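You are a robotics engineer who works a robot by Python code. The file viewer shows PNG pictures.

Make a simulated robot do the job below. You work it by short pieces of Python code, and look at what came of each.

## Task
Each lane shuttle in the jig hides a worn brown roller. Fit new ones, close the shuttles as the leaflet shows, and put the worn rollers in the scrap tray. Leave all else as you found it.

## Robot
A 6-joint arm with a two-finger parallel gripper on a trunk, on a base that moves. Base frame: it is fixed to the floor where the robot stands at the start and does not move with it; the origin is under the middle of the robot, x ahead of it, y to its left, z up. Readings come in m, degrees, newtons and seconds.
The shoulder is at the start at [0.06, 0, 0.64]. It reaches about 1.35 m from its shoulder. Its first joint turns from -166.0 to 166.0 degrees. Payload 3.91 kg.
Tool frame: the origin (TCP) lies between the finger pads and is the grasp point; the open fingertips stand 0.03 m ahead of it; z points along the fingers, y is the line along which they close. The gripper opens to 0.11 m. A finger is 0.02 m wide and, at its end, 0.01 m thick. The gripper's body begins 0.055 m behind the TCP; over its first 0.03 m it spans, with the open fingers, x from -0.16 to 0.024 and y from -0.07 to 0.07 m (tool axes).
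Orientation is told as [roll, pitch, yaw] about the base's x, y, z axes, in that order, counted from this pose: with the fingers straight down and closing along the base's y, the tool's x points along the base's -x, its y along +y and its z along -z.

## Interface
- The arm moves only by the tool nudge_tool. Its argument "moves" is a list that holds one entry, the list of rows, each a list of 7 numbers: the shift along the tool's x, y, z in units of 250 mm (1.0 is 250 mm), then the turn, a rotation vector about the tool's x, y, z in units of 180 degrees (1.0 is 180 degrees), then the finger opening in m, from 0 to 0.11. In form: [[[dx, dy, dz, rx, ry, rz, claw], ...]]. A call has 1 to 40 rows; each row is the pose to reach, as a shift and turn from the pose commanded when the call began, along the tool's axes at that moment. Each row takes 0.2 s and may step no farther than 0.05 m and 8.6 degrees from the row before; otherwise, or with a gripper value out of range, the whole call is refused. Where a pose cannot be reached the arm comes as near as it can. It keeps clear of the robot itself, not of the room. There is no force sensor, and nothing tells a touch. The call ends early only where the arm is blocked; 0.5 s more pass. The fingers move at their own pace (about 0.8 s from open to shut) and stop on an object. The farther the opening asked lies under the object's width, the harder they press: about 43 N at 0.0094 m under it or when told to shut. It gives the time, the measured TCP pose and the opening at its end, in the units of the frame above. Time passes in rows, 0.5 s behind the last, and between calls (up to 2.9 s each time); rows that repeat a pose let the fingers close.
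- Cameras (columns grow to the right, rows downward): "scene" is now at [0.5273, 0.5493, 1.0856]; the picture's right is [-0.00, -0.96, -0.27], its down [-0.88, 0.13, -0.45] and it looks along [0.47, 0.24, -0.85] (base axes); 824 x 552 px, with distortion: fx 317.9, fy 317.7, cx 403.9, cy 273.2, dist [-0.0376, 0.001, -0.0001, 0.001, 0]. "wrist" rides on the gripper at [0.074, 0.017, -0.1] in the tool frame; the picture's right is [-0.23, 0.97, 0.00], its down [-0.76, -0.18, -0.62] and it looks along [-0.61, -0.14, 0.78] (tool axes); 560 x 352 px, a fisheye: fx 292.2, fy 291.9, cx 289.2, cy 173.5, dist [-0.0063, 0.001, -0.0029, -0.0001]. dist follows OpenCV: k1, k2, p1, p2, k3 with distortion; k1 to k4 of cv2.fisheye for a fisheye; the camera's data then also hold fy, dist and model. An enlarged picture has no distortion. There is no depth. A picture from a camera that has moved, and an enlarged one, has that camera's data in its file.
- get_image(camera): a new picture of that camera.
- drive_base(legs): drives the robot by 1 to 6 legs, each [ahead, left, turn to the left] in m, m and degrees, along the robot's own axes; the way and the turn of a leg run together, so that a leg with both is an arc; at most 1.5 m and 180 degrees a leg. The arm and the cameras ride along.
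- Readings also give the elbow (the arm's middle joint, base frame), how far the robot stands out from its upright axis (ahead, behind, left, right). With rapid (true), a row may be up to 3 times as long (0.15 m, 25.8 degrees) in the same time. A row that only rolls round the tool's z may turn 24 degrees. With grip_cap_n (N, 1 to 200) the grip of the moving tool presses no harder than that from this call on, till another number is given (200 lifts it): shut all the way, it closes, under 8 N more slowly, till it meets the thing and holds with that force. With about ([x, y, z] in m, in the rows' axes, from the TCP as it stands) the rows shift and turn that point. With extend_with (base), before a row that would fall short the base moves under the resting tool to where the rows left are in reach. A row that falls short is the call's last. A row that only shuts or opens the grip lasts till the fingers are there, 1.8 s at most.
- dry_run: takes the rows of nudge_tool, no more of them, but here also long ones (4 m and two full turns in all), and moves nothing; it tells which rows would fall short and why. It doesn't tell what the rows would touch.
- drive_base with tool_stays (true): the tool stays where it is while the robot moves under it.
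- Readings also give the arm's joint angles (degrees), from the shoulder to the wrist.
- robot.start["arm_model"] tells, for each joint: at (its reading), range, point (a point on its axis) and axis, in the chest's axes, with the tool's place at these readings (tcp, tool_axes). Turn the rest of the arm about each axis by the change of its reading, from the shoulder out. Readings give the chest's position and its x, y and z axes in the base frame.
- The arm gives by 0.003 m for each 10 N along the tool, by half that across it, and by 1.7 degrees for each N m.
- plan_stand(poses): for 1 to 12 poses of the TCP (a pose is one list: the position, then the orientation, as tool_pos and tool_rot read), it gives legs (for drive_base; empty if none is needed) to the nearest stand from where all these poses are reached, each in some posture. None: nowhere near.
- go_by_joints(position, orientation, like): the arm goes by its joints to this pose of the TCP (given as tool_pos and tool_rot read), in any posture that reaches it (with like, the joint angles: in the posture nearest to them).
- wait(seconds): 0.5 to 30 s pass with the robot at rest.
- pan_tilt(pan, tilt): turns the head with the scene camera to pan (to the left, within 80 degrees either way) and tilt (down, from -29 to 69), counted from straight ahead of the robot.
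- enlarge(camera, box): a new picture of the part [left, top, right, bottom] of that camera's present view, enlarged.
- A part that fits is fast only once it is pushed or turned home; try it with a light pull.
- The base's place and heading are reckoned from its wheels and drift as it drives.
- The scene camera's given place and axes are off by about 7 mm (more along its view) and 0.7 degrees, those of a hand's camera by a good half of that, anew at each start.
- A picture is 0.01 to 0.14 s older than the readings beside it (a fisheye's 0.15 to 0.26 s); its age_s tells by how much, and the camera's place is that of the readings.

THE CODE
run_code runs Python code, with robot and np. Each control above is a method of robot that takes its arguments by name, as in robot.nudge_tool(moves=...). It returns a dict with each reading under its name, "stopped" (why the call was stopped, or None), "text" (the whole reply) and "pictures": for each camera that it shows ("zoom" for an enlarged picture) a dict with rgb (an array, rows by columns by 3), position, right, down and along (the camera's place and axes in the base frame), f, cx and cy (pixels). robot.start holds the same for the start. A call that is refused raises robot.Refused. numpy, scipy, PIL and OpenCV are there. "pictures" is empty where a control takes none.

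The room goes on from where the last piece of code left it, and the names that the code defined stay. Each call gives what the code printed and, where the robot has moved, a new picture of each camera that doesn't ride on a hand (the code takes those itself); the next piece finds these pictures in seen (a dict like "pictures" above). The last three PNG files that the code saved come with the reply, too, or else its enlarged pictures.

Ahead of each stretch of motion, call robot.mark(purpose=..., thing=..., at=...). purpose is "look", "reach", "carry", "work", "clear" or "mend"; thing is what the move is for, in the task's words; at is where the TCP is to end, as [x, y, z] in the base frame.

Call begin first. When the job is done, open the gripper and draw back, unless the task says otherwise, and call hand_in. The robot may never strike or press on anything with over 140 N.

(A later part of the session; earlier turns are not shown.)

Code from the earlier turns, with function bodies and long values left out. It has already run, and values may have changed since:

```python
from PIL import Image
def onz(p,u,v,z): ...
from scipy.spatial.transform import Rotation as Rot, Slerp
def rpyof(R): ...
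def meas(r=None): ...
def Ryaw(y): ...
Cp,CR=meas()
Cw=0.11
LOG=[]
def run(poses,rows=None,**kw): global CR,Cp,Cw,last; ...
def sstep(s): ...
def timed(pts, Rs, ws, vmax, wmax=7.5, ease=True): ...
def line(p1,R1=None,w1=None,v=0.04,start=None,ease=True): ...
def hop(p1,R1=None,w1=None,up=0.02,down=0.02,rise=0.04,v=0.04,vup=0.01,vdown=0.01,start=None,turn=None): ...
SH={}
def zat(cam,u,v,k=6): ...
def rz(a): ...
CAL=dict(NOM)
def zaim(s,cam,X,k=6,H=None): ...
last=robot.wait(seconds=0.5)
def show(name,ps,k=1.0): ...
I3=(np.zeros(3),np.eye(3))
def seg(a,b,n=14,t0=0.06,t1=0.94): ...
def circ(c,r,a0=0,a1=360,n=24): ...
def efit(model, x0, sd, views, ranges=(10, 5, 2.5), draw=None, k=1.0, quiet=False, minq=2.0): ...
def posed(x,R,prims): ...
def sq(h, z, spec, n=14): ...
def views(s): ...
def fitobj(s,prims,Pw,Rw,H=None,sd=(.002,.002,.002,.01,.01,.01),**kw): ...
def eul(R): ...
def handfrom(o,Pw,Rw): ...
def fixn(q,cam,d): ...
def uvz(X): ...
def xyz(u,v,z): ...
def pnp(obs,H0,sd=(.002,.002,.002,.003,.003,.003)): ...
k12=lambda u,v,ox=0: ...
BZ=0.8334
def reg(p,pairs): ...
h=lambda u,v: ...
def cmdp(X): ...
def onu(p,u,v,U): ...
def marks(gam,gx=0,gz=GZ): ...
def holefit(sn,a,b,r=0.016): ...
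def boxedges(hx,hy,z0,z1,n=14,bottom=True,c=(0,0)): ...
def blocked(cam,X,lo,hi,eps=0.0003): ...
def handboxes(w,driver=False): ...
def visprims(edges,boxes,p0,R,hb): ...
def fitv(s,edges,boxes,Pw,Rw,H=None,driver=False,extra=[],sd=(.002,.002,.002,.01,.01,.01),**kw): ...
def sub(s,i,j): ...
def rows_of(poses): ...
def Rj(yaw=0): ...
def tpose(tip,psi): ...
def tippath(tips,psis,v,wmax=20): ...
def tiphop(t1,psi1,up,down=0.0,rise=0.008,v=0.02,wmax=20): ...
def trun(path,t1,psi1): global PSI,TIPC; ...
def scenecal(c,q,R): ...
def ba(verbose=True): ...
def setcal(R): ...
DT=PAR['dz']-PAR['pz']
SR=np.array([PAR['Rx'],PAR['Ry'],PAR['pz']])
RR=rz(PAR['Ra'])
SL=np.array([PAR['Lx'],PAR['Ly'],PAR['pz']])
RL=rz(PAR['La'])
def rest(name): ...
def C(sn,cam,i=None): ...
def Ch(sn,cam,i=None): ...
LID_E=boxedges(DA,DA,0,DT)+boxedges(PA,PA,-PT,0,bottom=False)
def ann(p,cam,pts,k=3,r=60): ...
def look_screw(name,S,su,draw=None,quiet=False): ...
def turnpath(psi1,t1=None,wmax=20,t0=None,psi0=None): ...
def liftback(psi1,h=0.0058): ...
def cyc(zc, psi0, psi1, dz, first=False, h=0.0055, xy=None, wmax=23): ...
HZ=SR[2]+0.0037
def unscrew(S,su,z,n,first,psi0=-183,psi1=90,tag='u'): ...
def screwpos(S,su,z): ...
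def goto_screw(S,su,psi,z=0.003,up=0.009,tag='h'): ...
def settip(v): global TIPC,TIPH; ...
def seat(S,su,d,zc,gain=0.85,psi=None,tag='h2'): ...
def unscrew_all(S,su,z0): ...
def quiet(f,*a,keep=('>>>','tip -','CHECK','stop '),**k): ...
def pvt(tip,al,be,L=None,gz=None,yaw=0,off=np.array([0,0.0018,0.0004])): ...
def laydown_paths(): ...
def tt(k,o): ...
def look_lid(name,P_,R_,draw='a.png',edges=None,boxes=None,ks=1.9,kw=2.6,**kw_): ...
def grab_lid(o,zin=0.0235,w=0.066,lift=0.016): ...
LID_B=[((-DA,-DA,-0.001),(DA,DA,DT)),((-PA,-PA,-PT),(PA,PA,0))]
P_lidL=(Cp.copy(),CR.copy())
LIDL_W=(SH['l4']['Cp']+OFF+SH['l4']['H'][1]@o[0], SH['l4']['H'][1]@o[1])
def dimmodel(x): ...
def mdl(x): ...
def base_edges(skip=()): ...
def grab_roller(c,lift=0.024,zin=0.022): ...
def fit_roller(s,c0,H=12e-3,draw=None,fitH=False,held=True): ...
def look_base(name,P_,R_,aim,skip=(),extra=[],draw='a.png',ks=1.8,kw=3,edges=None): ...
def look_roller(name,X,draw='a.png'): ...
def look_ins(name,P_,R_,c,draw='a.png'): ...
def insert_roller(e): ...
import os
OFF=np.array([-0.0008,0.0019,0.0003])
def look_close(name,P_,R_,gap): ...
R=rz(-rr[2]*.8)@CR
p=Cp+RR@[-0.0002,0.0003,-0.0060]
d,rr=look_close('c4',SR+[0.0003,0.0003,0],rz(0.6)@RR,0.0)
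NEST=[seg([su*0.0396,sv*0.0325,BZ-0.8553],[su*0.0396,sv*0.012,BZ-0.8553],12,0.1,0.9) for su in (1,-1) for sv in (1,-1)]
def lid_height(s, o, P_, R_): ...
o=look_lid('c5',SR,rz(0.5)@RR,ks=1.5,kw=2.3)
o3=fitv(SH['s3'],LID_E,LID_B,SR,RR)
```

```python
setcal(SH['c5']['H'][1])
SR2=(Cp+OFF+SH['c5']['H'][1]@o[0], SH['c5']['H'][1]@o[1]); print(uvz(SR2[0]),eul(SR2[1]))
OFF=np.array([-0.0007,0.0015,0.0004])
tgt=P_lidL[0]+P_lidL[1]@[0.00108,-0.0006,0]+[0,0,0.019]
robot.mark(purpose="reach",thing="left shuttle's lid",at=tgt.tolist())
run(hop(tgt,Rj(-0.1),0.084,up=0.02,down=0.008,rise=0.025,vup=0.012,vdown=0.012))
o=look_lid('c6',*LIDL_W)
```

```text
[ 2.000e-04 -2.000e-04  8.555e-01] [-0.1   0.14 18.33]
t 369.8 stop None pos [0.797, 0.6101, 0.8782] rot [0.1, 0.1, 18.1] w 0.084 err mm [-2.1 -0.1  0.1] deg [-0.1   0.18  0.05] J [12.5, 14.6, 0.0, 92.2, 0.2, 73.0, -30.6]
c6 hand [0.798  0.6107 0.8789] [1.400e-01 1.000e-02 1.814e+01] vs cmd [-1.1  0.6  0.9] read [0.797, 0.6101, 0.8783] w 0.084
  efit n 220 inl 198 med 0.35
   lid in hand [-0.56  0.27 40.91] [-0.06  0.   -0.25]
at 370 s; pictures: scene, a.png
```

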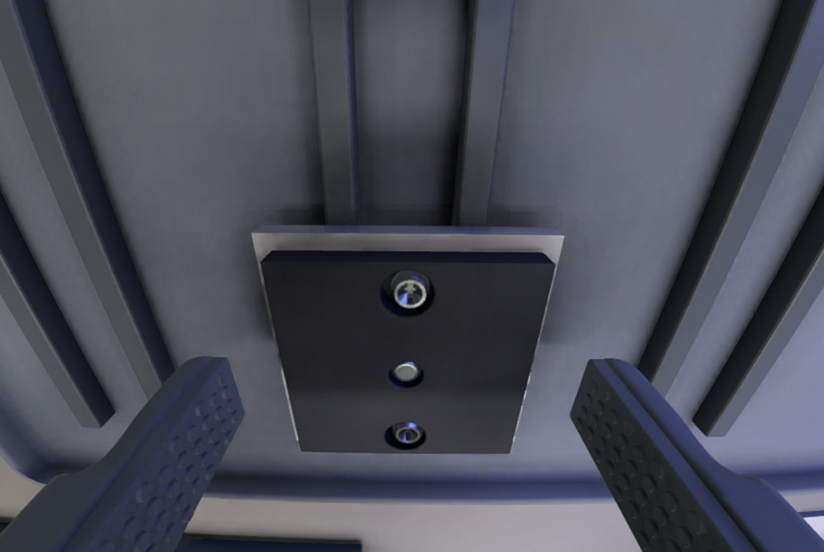

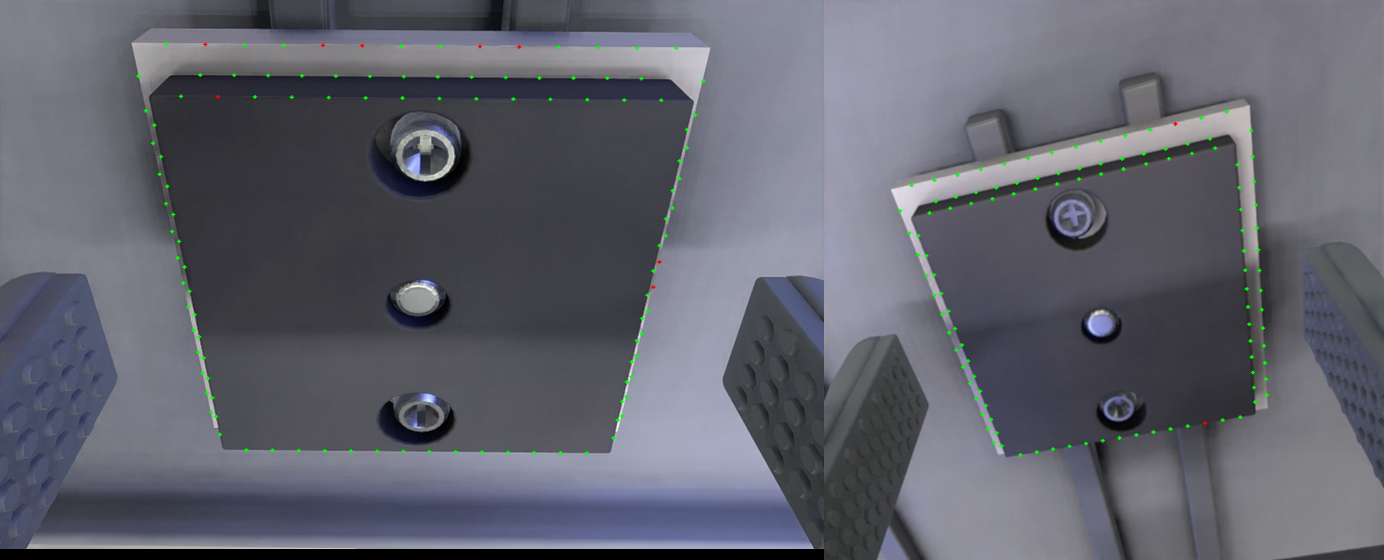

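```python
robot.mark(purpose="reach",thing="left shuttle's lid",at=(Cp+[0,0,-0.0174]).tolist())
grab_lid(o,lift=0)
assert 0.069<last['width']<0.073
OFF=np.array([-0.0008,0.0017,0.0003])
tgt=cmdp(SL+[0.0,0.0,0.0235+0.015])
robot.mark(purpose="carry",thing="left shuttle's lid",at=(tgt-[0,0,0.015]).tolist())
run(hop(tgt,Rj(0.5),up=0.035,down=0.012,rise=0.045,v=0.035,vup=0.008,vdown=0.006))
d,rr=look_close('c7',SL,rz(0.6)@RL,0.015)
def screws_in_lid(s,ol,z0=0.0037,draw=None):
    out=[]
    for su in (1,-1):
        X=ol[0]+ol[1]@[su*.024,0,z0]
        vs=[('scene',zaim(s,'scene',X,6,H=I3)),('wrist',zaim(s,'wrist',X,6,H=I3))]
        lb=[(c,su) for c in 'sw']
        def mdl(x):
            pr=[]
            for c,cam in (('s','scene'),('w','wrist')):
                co=ol[1].T@(CAL[cam][0]-ol[0])
                for r_ in (0.0035,0.0027):
                    P,T=circ([su*.024,0,z0],r_,n=28); k=(DT-P[:,2:3])/(co[2]-P[:,2:3]); Q=P+(co-P)*np.maximum(k,0); ok=np.hypot(Q[:,0]-su*.024,Q[:,1])<0.0056
                    pr.append(((P[ok]+x)@ol[1].T+ol[0],T[ok]@ol[1].T,c))
            return pr
        x=efit(mdl,[0,0,0],[.0006,.0006,.0006],vs,ranges=(12,7,4,2.5),quiet=True,draw=draw if su>0 else None); out.append(x)
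        print('   screw',su,'offset mm',np.round(x*1000,2),'top above plate',round((z0+x[2])*1000,2))
    return out
so_=screws_in_lid(SH['c7'],SH['c7']['ol'],draw='b.png')
```

```text
t 372.7 stop None pos [0.7997, 0.6122, 0.8618] rot [0.2, 0.1, 17.6] w 0.0712 err mm [0.1 1.6 1.1] deg [-0.    0.21 -0.2 ] J [12.4, 15.1, 0.0, 93.4, 0.2, 71.4, -30.1]
t 377.3 stop None pos [0.5289, 0.7833, 0.8949] rot [0.0, 0.0, 18.6] w 0.0712 err mm [0.2 1.4 1.2] deg [-0.16  0.05 -0.05] J [-1.9, -12.9, 0.0, 121.0, 0.0, 71.7, -16.7]
c7 hand [0.5294 0.784  0.8948] [ 0.    0.06 18.58] vs cmd [0.7 2.1 1.1] read [0.5288, 0.7833, 0.8949] w 0.0712
  efit n 173 inl 147 med 0.35
  efit n 134 inl 120 med 0.42
   lid in hand [ 0.62 -0.11 23.6 ] [-0.07 -0.01  0.13]  lid on base [ 0.55  0.26 15.76] [-0.11  0.07  0.19]
   screw 1 offset mm [ 0.22 -0.45  0.27] top above plate 3.97
   screw -1 offset mm [0.05 0.21 0.31] top above plate 4.01
at 378 s; pictures: scene, a.png, b.png
```

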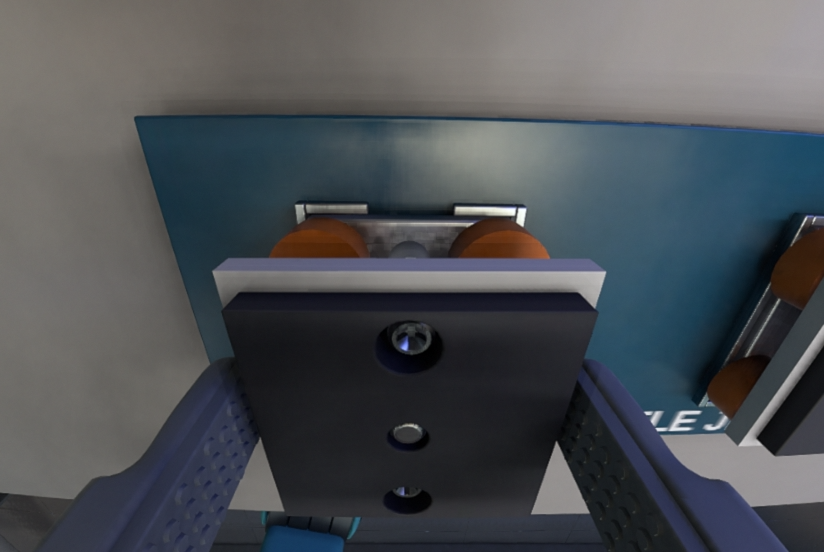

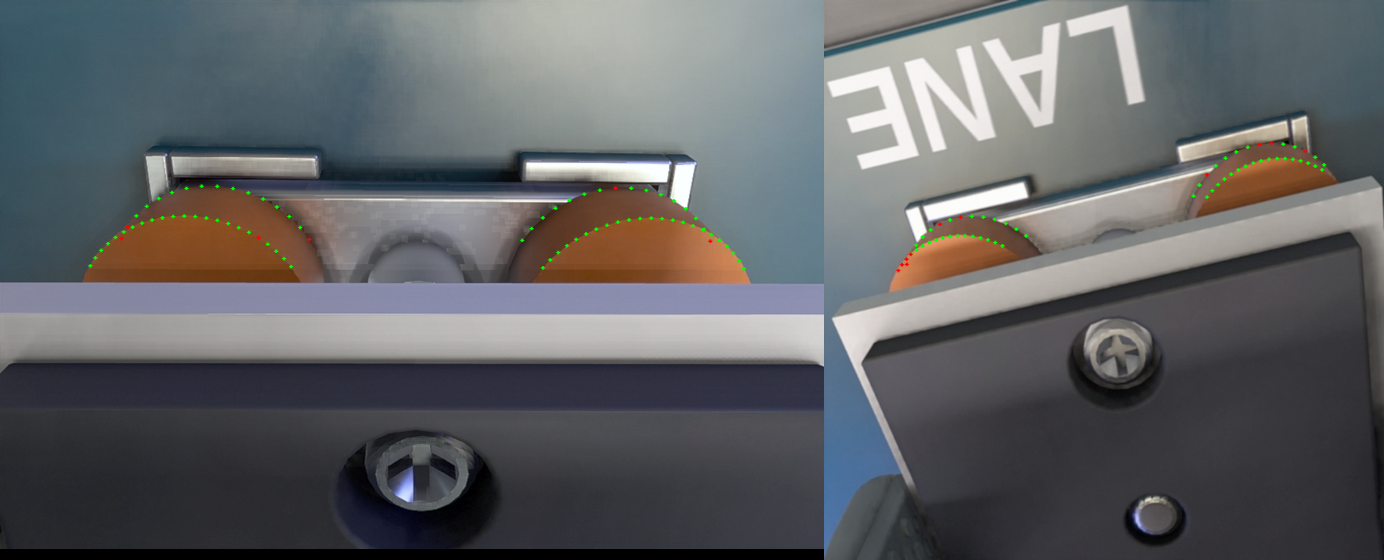

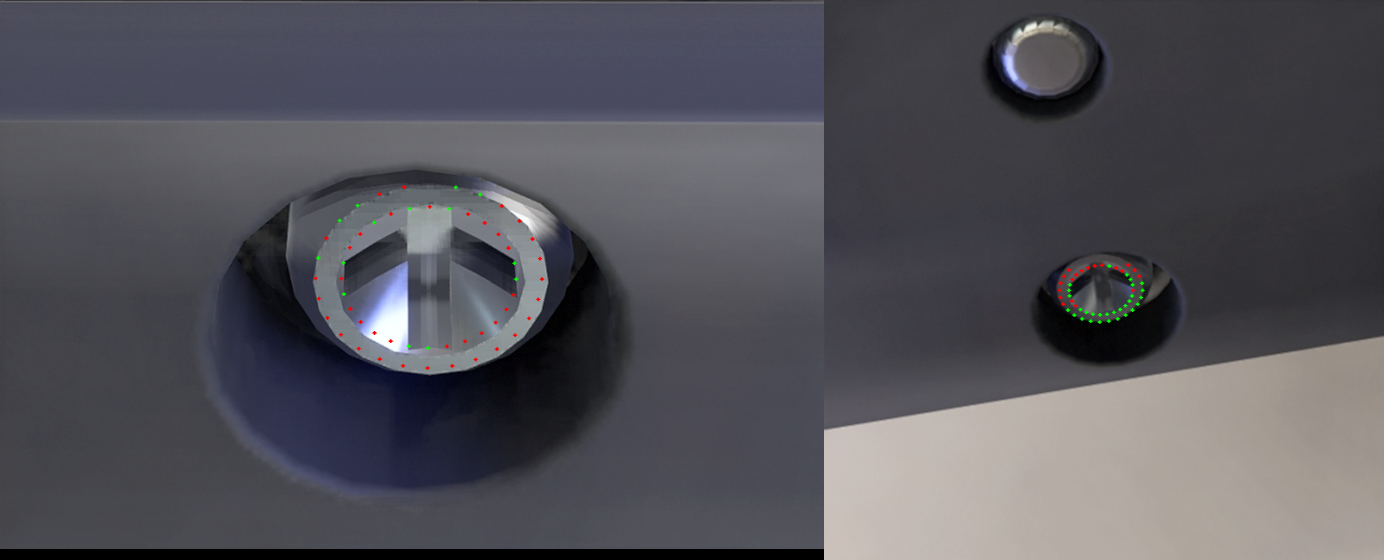

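```python
robot.mark(purpose="work",thing="left shuttle's lid",at=(Cp+[0,0,-0.0155]).tolist())
pa=Cp+RR@[-0.00055,-0.00012,-0.003]; p=pa+[0,0,-0.0068]
run(timed([Cp,pa,p],[CR]*3,[Cw]*3,0.0025))
d,rr=look_close('c8',SL,rz(0.6)@RL,0.005)
```

```text
t 379.1 stop None pos [0.5271, 0.7849, 0.8849] rot [0.0, 0.0, 18.6] w 0.0712 err mm [-1.1  3.3  1. ] deg [-0.16  0.05 -0.05] J [-1.9, -12.7, 0.0, 121.9, 0.0, 70.7, -16.7]
c8 hand [0.5262 0.7837 0.8845] [ 0.02  0.22 18.56] vs cmd [-2.   2.1  0.6] read [0.527, 0.7846, 0.8845] w 0.0712
  efit n 182 inl 154 med 0.33
  efit n 71 inl 60 med 0.29
   lid in hand [ 0.62 -0.11 23.61] [-0.04 -0.06  0.15]  lid on base [0.11 0.23 7.17] [0.04 2.34 0.14]
at 380 s; pictures: scene, a.png
```

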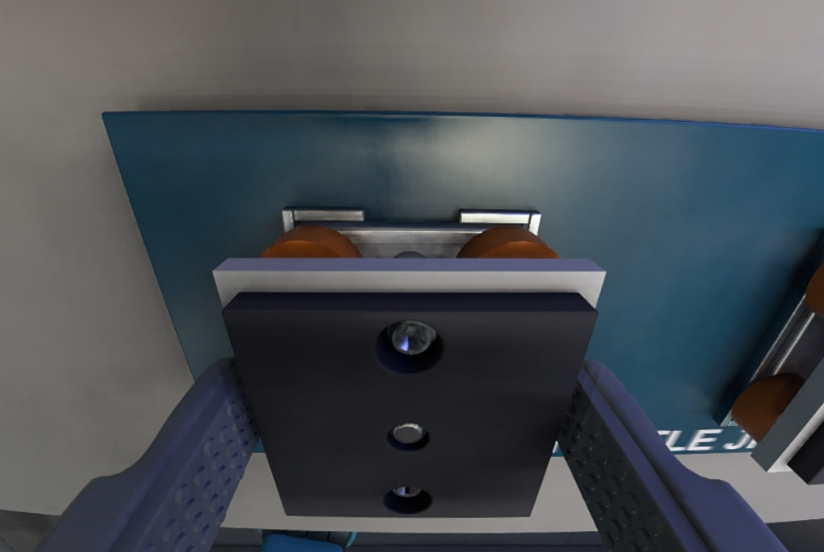

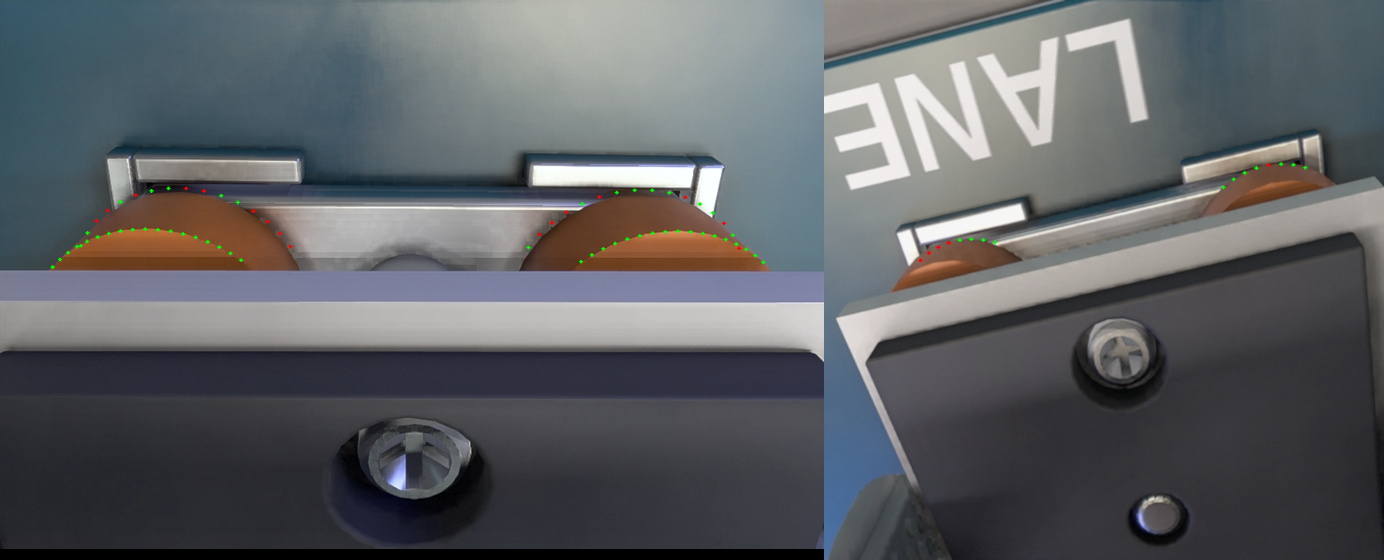

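```python
p=Cp+RR@[0.0001,-0.0001,-0.0059]
run(line(p,v=0.0025))
s=rest('c9')
print('plate top z',Cp[2]+OFF[2]-0.0236, last['tool_pos'][2]-0.0236, s['H'][0][2]-0.0236)
s['zs']=[zaim(s,'scene',SL+RL@[.03,0,-.008],2.4)]; s['zw']=[zaim(s,'wrist',SL+RL@[-.03,0,-.008],3.6)]
show('a.png',s['zs']+s['zw'])
```

```text
t 381.2 stop None pos [0.5294, 0.7836, 0.8797] rot [0.0, 0.0, 18.6] w 0.0712 err mm [1.1 2.  1.7] deg [-0.16  0.05 -0.05] J [-1.9, -12.5, 0.0, 122.4, 0.0, 70.0, -16.7]
c9 hand [0.5277 0.7826 0.8795] [ 0.06  0.11 18.64] vs cmd [-0.6  1.   1.5] read [0.5294, 0.7835, 0.8797] w 0.0712
plate top z 0.8547477692049891 0.8561000000000001 0.8559447578654099
at 382 s; pictures: scene, a.png
```

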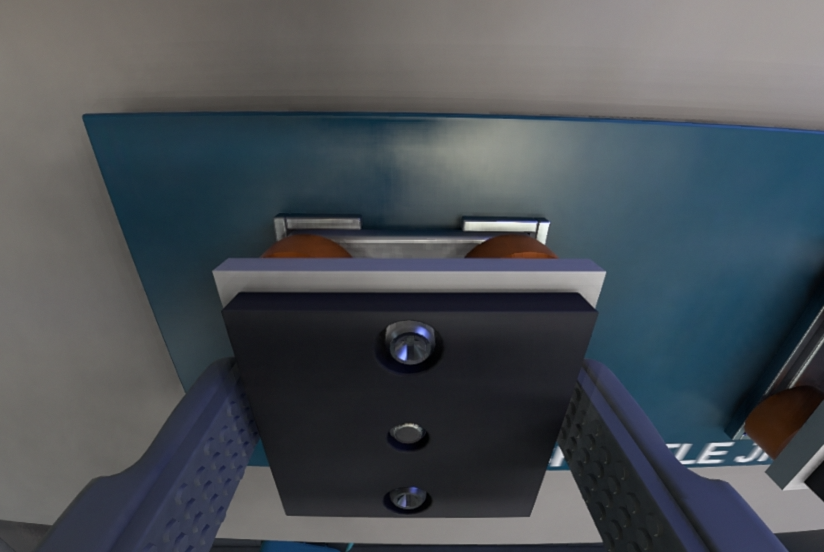

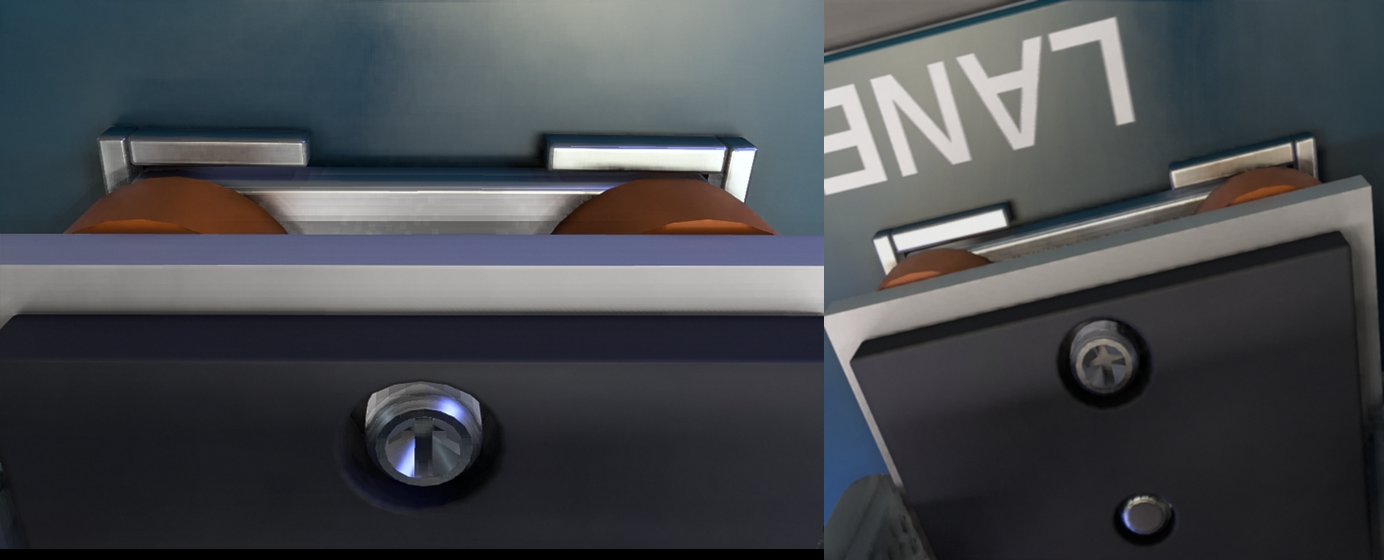

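```python
robot.mark(purpose="clear",thing="left shuttle's lid",at=(Cp+[0,0,0.02]).tolist())
run([(Cp,CR,0.084)])
o=look_lid('c10',SL,rz(0.7)@RL,ks=1.5,kw=2.3,draw=None)
SL2=(Cp+OFF+SH['c10']['H'][1]@o[0], SH['c10']['H'][1]@o[1]); print(uvz(SL2[0]),eul(SL2[1]))
def screws_in_lid(s,ol,z0=0.004,draw=None,which=(1,-1)):
    out=[]; pics=[]
    for su in which:
        X=ol[0]+ol[1]@[su*.024,0,z0]
        vs=[('scene',zaim(s,'scene',X,6,H=I3)),('wrist',zaim(s,'wrist',X,6,H=I3))]
        def mdl(x):
            pr=[]
            for c,cam in (('s','scene'),('w','wrist')):
                co=ol[1].T@(CAL[cam][0]-ol[0])
                for r_ in (0.00362,0.00278):
                    P,T=circ([su*.024,0,z0],r_,n=28); k=(DT-P[:,2:3])/(co[2]-P[:,2:3]); Q=P+(co-P)*np.maximum(k,0); ok=np.hypot(Q[:,0]-su*.024,Q[:,1])<0.0056
                    pr.append(((P[ok]+x)@ol[1].T+ol[0],T[ok]@ol[1].T,c))
            return pr
        x=efit(mdl,[0,0,0],[.0006,.0006,.0006],vs,ranges=(12,7,4,2.5),quiet=True,draw='tmp.png'); out.append(x)
        pics.append(np.array(Image.open('tmp.png'))[130:430]); os.remove('tmp.png')
        print('   screw',su,'offset mm',np.round(x*1000,2),'top above plate',round((z0+x[2])*1000,2))
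    if draw: Image.fromarray(np.vstack(pics)).save(draw)
    return out
so_=screws_in_lid(SH['c10'],o,0.0072,draw='b.png')
OFF=np.array([-0.0002,0.0018,0.0005])
tgt=cmdp(xyz(0.269,0.222,0.91))
robot.mark(purpose="reach",thing="screwdriver",at=tgt.tolist())
run(hop(tgt,Rj(-0.5),0.056,up=0.02,down=0.0,rise=0.035,vup=0.015,vdown=0.025))
s=rest('g1'); s['H']=((s['H'][0]+2*(Cp+OFF))/3,s['H'][1])
s['zs']=[zat('scene',412,330,2.0)]; s['zw']=[zat('wrist',285,85,3.3)]
show('a.png',s['zs']+s['zw'])
```

```text
t 382.3 stop None pos [0.5281, 0.7834, 0.8773] rot [0.1, 0.1, 18.6] w 0.0841 err mm [-0.2  1.8 -0.7] deg [-0.1   0.18 -0.05] J [-1.8, -12.4, 0.0, 122.5, 0.0, 70.0, -16.8]
c10 hand [0.5284 0.7825 0.8787] [ 0.02  0.07 18.55] vs cmd [0.1 1.  0.7] read [0.5281, 0.7835, 0.8773] w 0.0841
  efit n 197 inl 160 med 0.32
   lid in hand [ 0.44  0.19 22.52] [ 0.05 -0.11  0.18]
[-0.001   0.1503  0.8558] [ 0.07 -0.04 18.73]
   screw 1 offset mm [-0.13 -0.2   0.14] top above plate 7.34
   screw -1 offset mm [-0.05 -0.06 -0.02] top above plate 7.18
t 386.6 stop None pos [0.7613, 0.9329, 0.9093] rot [0.1, 0.1, 17.8] w 0.0559 err mm [-1.   0.6 -0.2] deg [-0.1   0.18  0.15] J [-13.6, 10.8, 0.0, 94.1, 0.1, 74.9, -4.1]
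g1 hand [0.7617 0.9353 0.9094] [-0.    0.12 17.75] vs cmd [-0.7  3.  -0.1] read [0.7614, 0.9329, 0.9092] w 0.0559
at 387 s; pictures: scene, b.png, a.png
```

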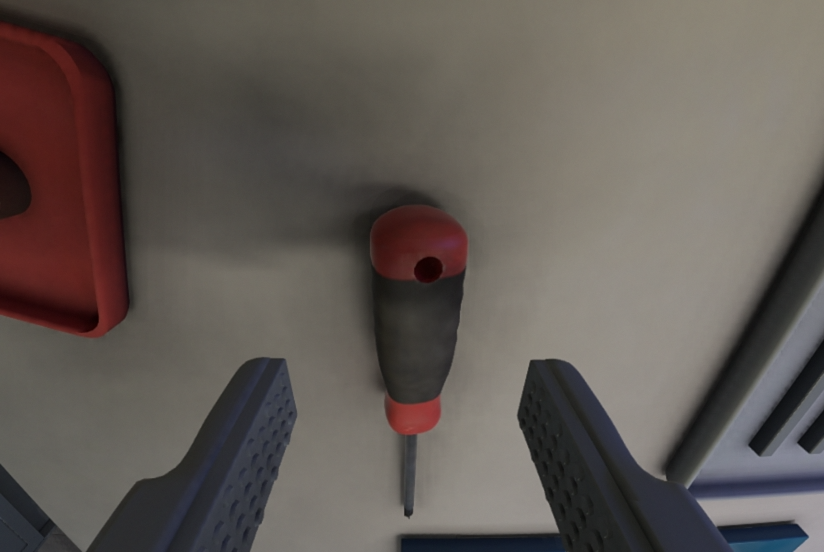

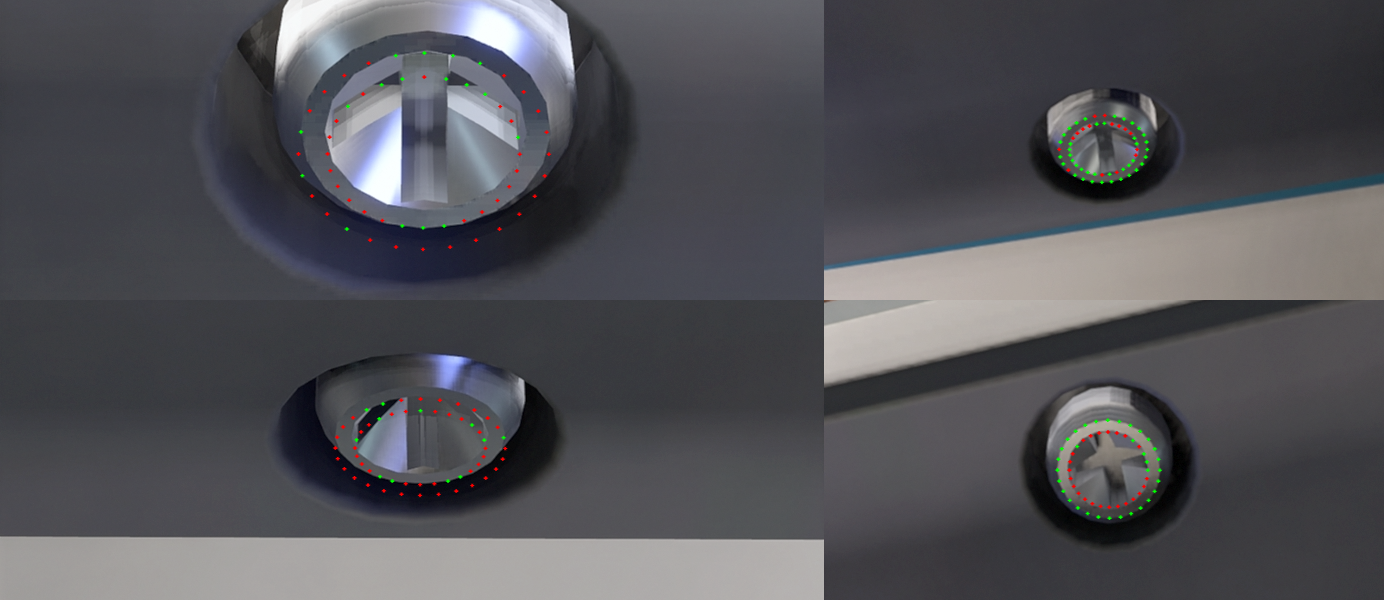

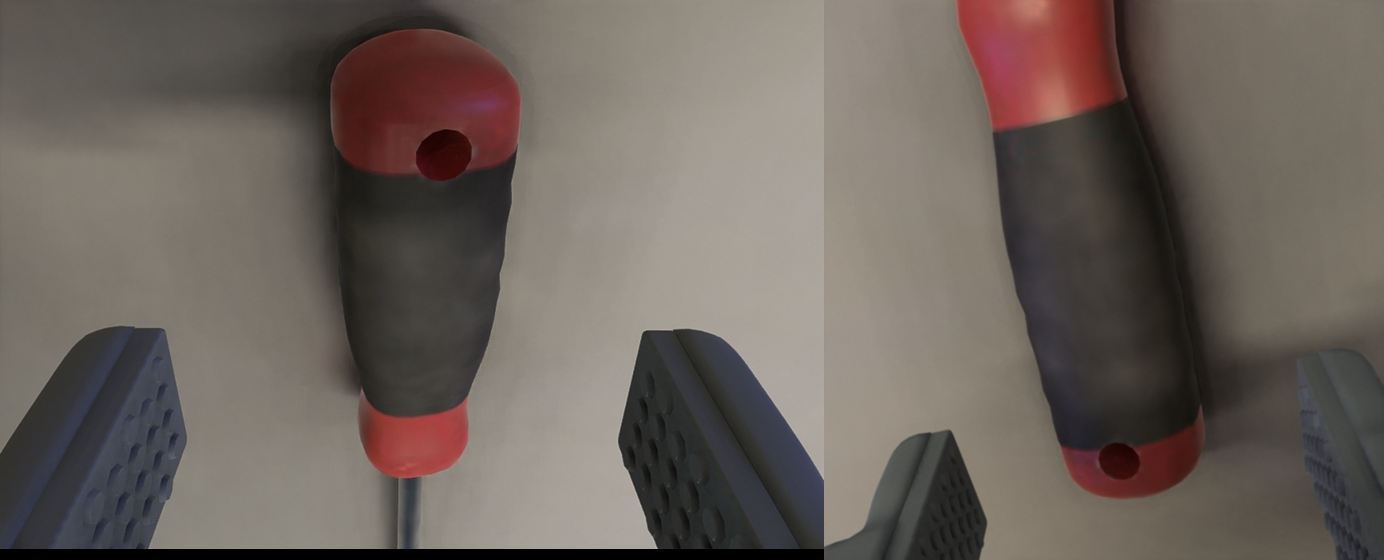

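```python
Xh=tt('hole',[(C('g1','scene',0),444,155),(C('g1','wrist',0),1119-824,461)])
Xb=tt('band',[(C('g1','scene',0),413,417),(C('g1','wrist',0),1059-824,118)])
a_=C('g1','scene',0); mid=(uvz(onz(a_,331,100,.8345))+uvz(onz(a_,521,100,.8345)))/2; tipg=uvz(onz(C('g1','scene'),408,514,.8245)); print(mid,tipg)
uh=uvz(Xh); yawd=np.degrees(np.arctan2(mid[1]-tipg[1],mid[0]-tipg[0])); print(yawd)
```

```text
hole [0.288  0.2159 0.851 ] [array([-0., -0.]), array([-0.,  0.])]
band [0.2237 0.2198 0.8445] [array([-0.4, -0. ]), array([-0.5,  0.1])]
[0.29095 0.21815 0.8345 ] [0.0984 0.2206 0.8245]
-0.7289903143104683
at 387 s; pictures: none, as the robot has not moved
```

```python
GZ=0.0178; LD=0.1735
t0=np.array([0.0979,0.2206,0.8228])
pg,Rg=pvt(t0,3.7,0,yaw=-.7)
robot.mark(purpose="reach",thing="screwdriver",at=pg.tolist())
run(line(pg,Rg,0.046,v=0.02))
run([(Cp,CR,0.0)],grip_cap_n=8)
assert 0.030<last['width']<0.035
t1=np.array([0.068,0.205,0.8235]); TP=np.array([0.0645,0.205,0.8218])
ps=[]
for x in np.linspace(0,1,60):
    tip=t0+(t1-t0)*sstep(x)+[0,0,0.012*np.sin(np.pi*x**0.6)]
    ps.append(pvt(tip,3.7+50*x,50*x,yaw=-.7*(1-x)))
A1=timed([p for p,_ in ps],[r for _,r in ps],[0]*60,0.02,wmax=5)
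ps=[pvt(t1+(TP-t1)*min(1,x*10),53.7+36.3*x,50-50*x) for x in np.linspace(0,1,80)]
A2=timed([p for p,_ in ps],[r for _,r in ps],[0]*80,0.009,wmax=3)
robot.mark(purpose="work",thing="screwdriver",at=A2[-1][0].tolist())
run(A1+A2)
s=rest('g2')
s['zs']=[zaim(s,'scene',xyz(.065,.205,.835),6)]; s['zw']=[zaim(s,'wrist',xyz(.065,.205,.84),6)]
show('a.png',[s['wrist']],2); show('b.png',s['zs']+s['zw'])
```

```text
t 388.5 stop None pos [0.7664, 0.93, 0.8523] rot [0.1, 0.2, 17.2] w 0.046 err mm [1.3 0.4 0.9] deg [-0.13  0.27 -0.25] J [-13.3, 12.3, 0.0, 98.2, 0.0, 69.5, -3.9]
t 389.9 stop None pos [0.7644, 0.9314, 0.8515] rot [0.1, -0.1, 17.2] w 0.0328 err mm [-0.7  1.8  0.1] deg [-0.04 -0.01 -0.25] J [-13.4, 12.3, 0.0, 98.3, 0.0, 69.1, -3.8]
t 396.7 stop None pos [0.5733, 0.8541, 1.0132] rot [0.3, 0.1, 17.8] w 0.0318 err mm [0.7 0.5 0.5] deg [ 0.09  0.24 -0.35] J [-9.8, -9.3, 0.0, 105.4, 0.2, 84.0, -8.0]
g2 hand [0.5727 0.8552 1.0132] [ 0.1   0.22 17.83] vs cmd [0.1 1.6 0.5] read [0.5731, 0.8541, 1.0132] w 0.0317
at 397 s; pictures: scene, a.png, b.png
```

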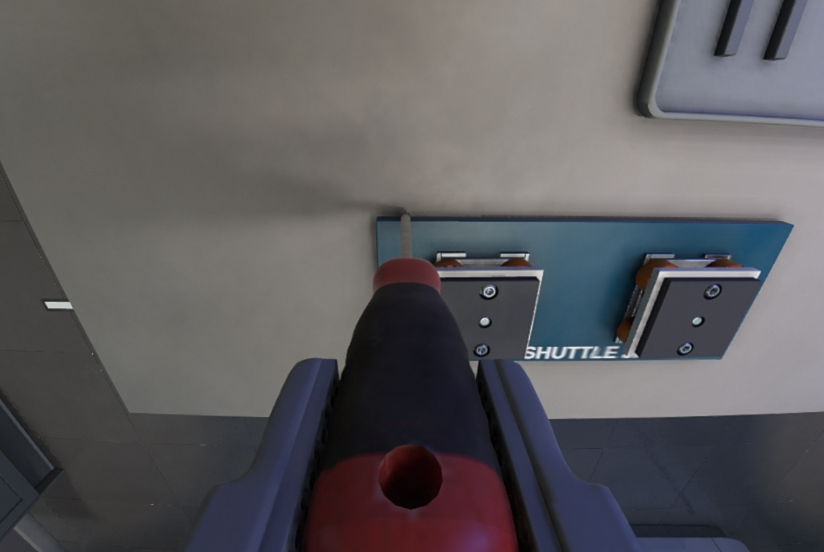

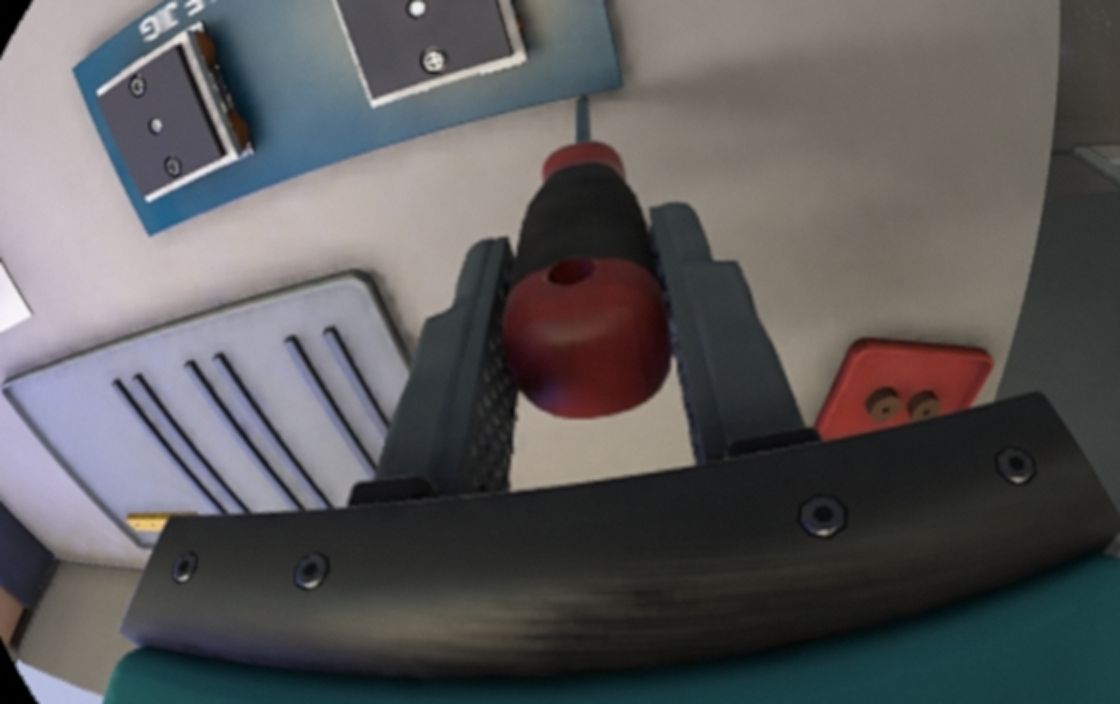

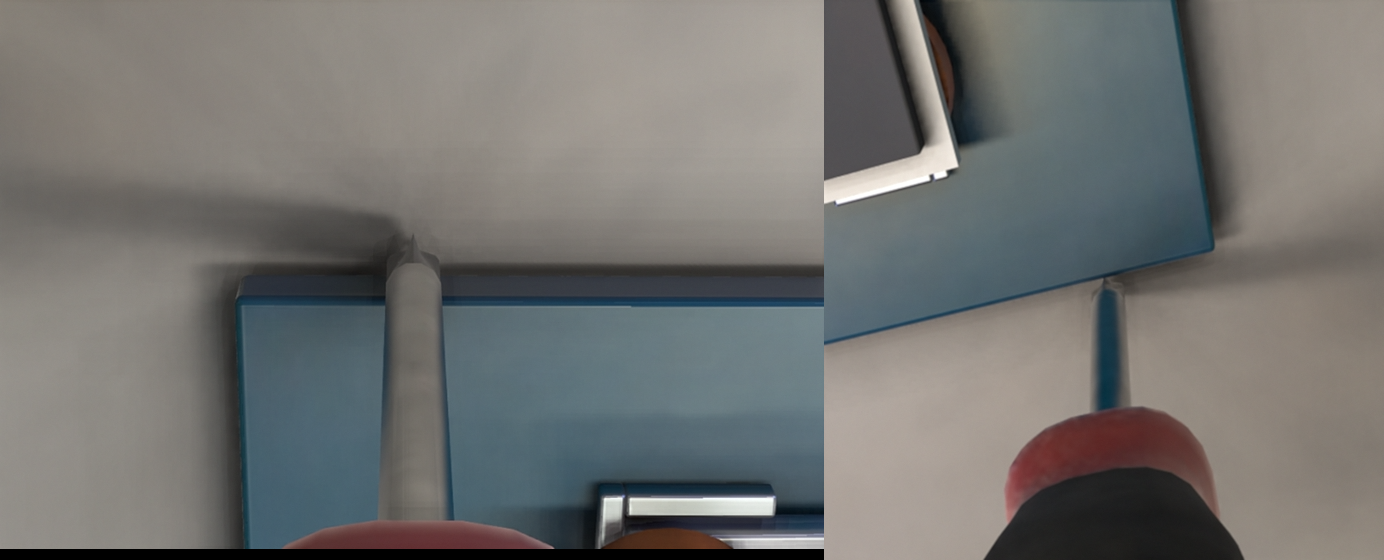

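```python
print(holefit('d4',(410,483),(284.8,132.3)),holefit('g2',(411,477),(285.8,135.3)))
setcal(SH['g2']['H'][1])
TIPH=np.array([-0.0004,0.0,0.1895]); PSI=0; TIPC=Cp+Ryaw(17.9)@TIPH
SLo,RLo,SRo,RRo=SL.copy(),RL.copy(),SR.copy(),RR.copy()
run([(Cp,CR,0.0)],grip_cap_n=200)
TC=np.array([0.0008,0.0010,0.0])
d=goto_screw('L',1,90,z=0.0032+0.003,up=0.045)
s=SH['h']; pp=[TIPH,circ(TIPH-[0,0,.003],.003,n=4)[0]]
show('b.png',[ann(s['ts'],'scene',pp,5,60),ann(s['tw'],'wrist',pp,6,50)])
```

```text
[ 0.7  0.  -1.9 -0.1] [-0.6 -0.  -1.8 -0.2]
t 398.0 stop None pos [0.5728, 0.8539, 1.0134] rot [0.3, 0.0, 17.8] w 0.0308 err mm [0.2 0.3 0.7] deg [ 0.12  0.14 -0.35] J [-9.8, -9.4, 0.0, 105.5, 0.2, 83.9, -8.1]
t 400.3 stop None pos [0.5509, 0.7911, 1.0554] rot [0.0, 0.0, 108.1] w 0.0308 err mm [0.5 1.7 0.5] deg [-0.16  0.05 -0.05] J [-2.6, -12.2, 0.0, 103.6, 0.0, 88.5, -105.5]
h hand [0.549  0.79   1.0555] [ 2.0000e-02 -3.0000e-02  1.0815e+02] vs cmd [-1.3  0.6  0.6] read [0.551, 0.7911, 1.0554] w 0.0308
   tip - seated head (u,v,z) mm [-0.72  0.06  6.17]  true-cmd [ 0.08  1.06 -0.03] lid rot [ 1.700e-01 -7.000e-02 -8.935e+01]
at 401 s; pictures: scene, a.png, b.png
```

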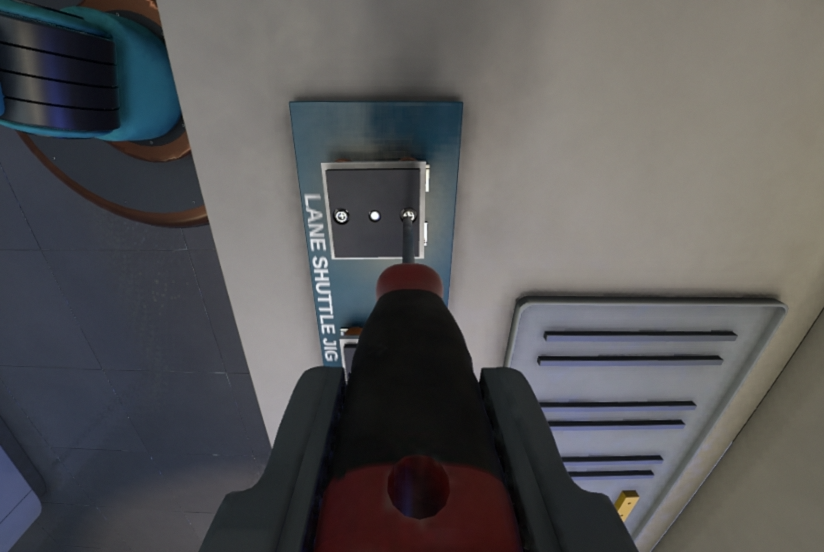

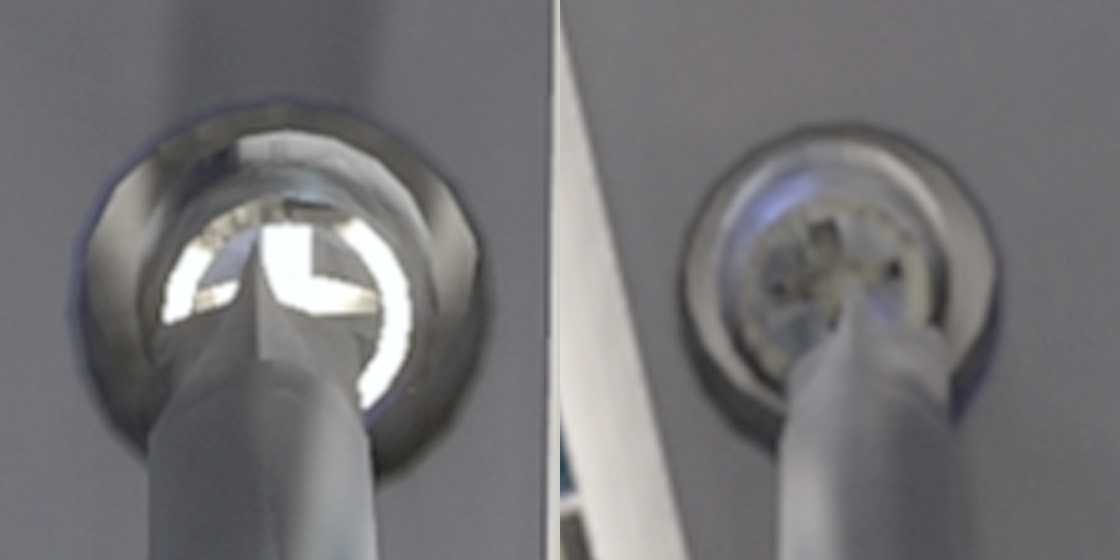

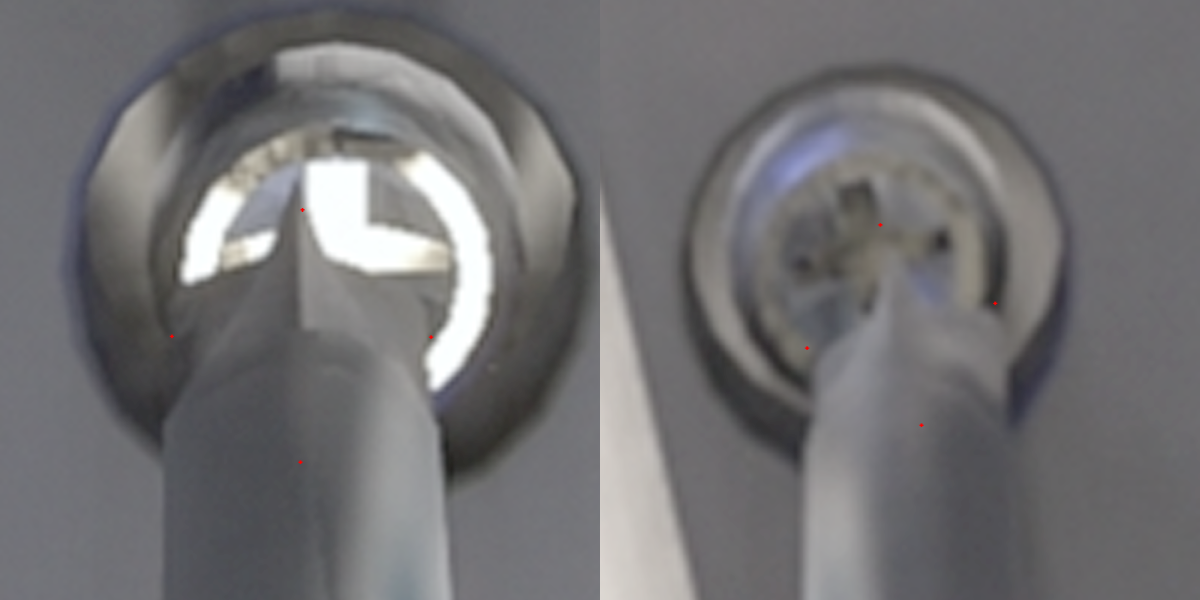

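```python
settip([-0.001,0.0,0.1895])
d=quiet(seat,'L',1,d+[-0.0001,0.0006,0],0.001-0.0017)
z0=d[2]
if abs(z0-0.001)<0.0005:
    t1=TIPC+[0,0,-0.0006]; trun(turnpath(-180,t1,wmax=18),t1,-180)
    d=look_screw('u','L',1,'a.png'); print('down',round((z0-d[2])*1000,2))
```

```text
tip - seated head (u,v,z) mm [ 0.46 -0.15  1.11]  true-cmd [0.57 0.81 1.81] lid rot [ 1.90e-01 -1.00e-02 -8.93e+01]
t 406.3 stop None pos [0.5511, 0.7919, 1.0495] rot [0.2, 0.1, -162.2] w 0.0308 err mm [-0.8  1.6  2.1] deg [-0.32 -0.1  -0.35] J [-2.8, -12.1, 0.0, 104.1, -0.1, 87.7, 164.9]
u hand [0.5504 0.7923 1.0493] [ 1.0000e-02  9.0000e-02 -1.6213e+02] vs cmd [-1.5  2.   1.8] read [0.5515, 0.7916, 1.0495] w 0.0308
   tip - seated head (u,v,z) mm [ 0.17 -0.12  0.43]  true-cmd [0.28 0.84 1.73] lid rot [-4.0000e-02 -1.0000e-01 -1.7907e+02]
down 0.68
at 407 s; pictures: scene, a.png
```

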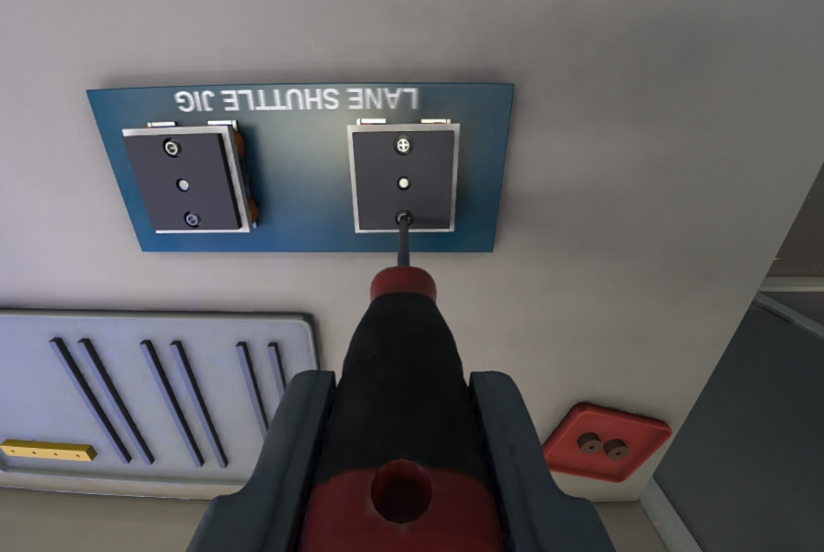

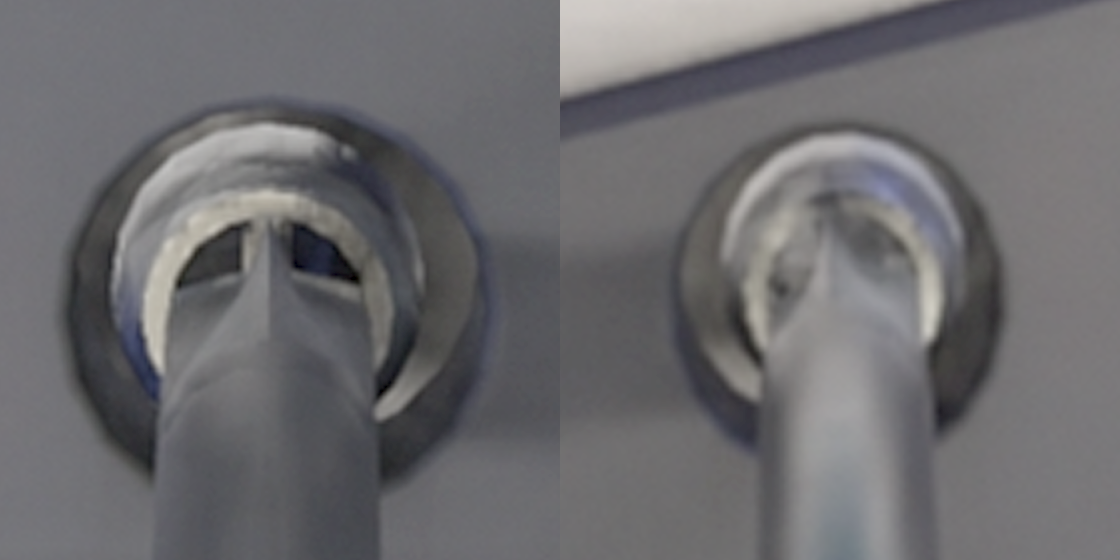

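```python
def rundown(S,su,z0,i0=2,i1=5):
    for i in range(i0,i1+1):
        cyc(HZ+z0-0.0006*(i-1)-0.0017,93,-180,-0.0006)
        d=look_screw('u',S,su,'a.png'); print('   >>> stroke',i,'down',round((z0-d[2])*1000,2),'yaw lag',round(LOG[-1][0][0]*0+Rot.from_matrix(meas()[1]@CR.T).as_rotvec(degrees=True)[2],2))
        if abs(z0-0.0006*i-d[2])>0.0006: print('CHECK'); return None
    return d
d=quiet(rundown,'L',1,0.00105)
```

```text
tip - seated head (u,v,z) mm [ 0.13 -0.21 -0.17]  true-cmd [0.24 0.76 1.68] lid rot [-1.8000e-01  1.3000e-01 -1.7897e+02]
   >>> stroke 2 down 1.22 yaw lag -0.45
   tip - seated head (u,v,z) mm [ 0.17 -0.36 -0.73]  true-cmd [0.27 0.6  1.72] lid rot [ 1.3000e-01  8.0000e-02 -1.7908e+02]
   >>> stroke 3 down 1.78 yaw lag -0.45
   tip - seated head (u,v,z) mm [ 0.2  -0.41 -1.27]  true-cmd [0.31 0.55 1.78] lid rot [-6.0000e-02  2.2000e-01 -1.7927e+02]
   >>> stroke 4 down 2.32 yaw lag -0.25
   tip - seated head (u,v,z) mm [ 0.15 -0.56 -1.9 ]  true-cmd [0.26 0.4  1.75] lid rot [-1.4000e-01  1.2000e-01 -1.7943e+02]
   >>> stroke 5 down 2.95 yaw lag -0.15
at 437 s; pictures: scene, a.png
```

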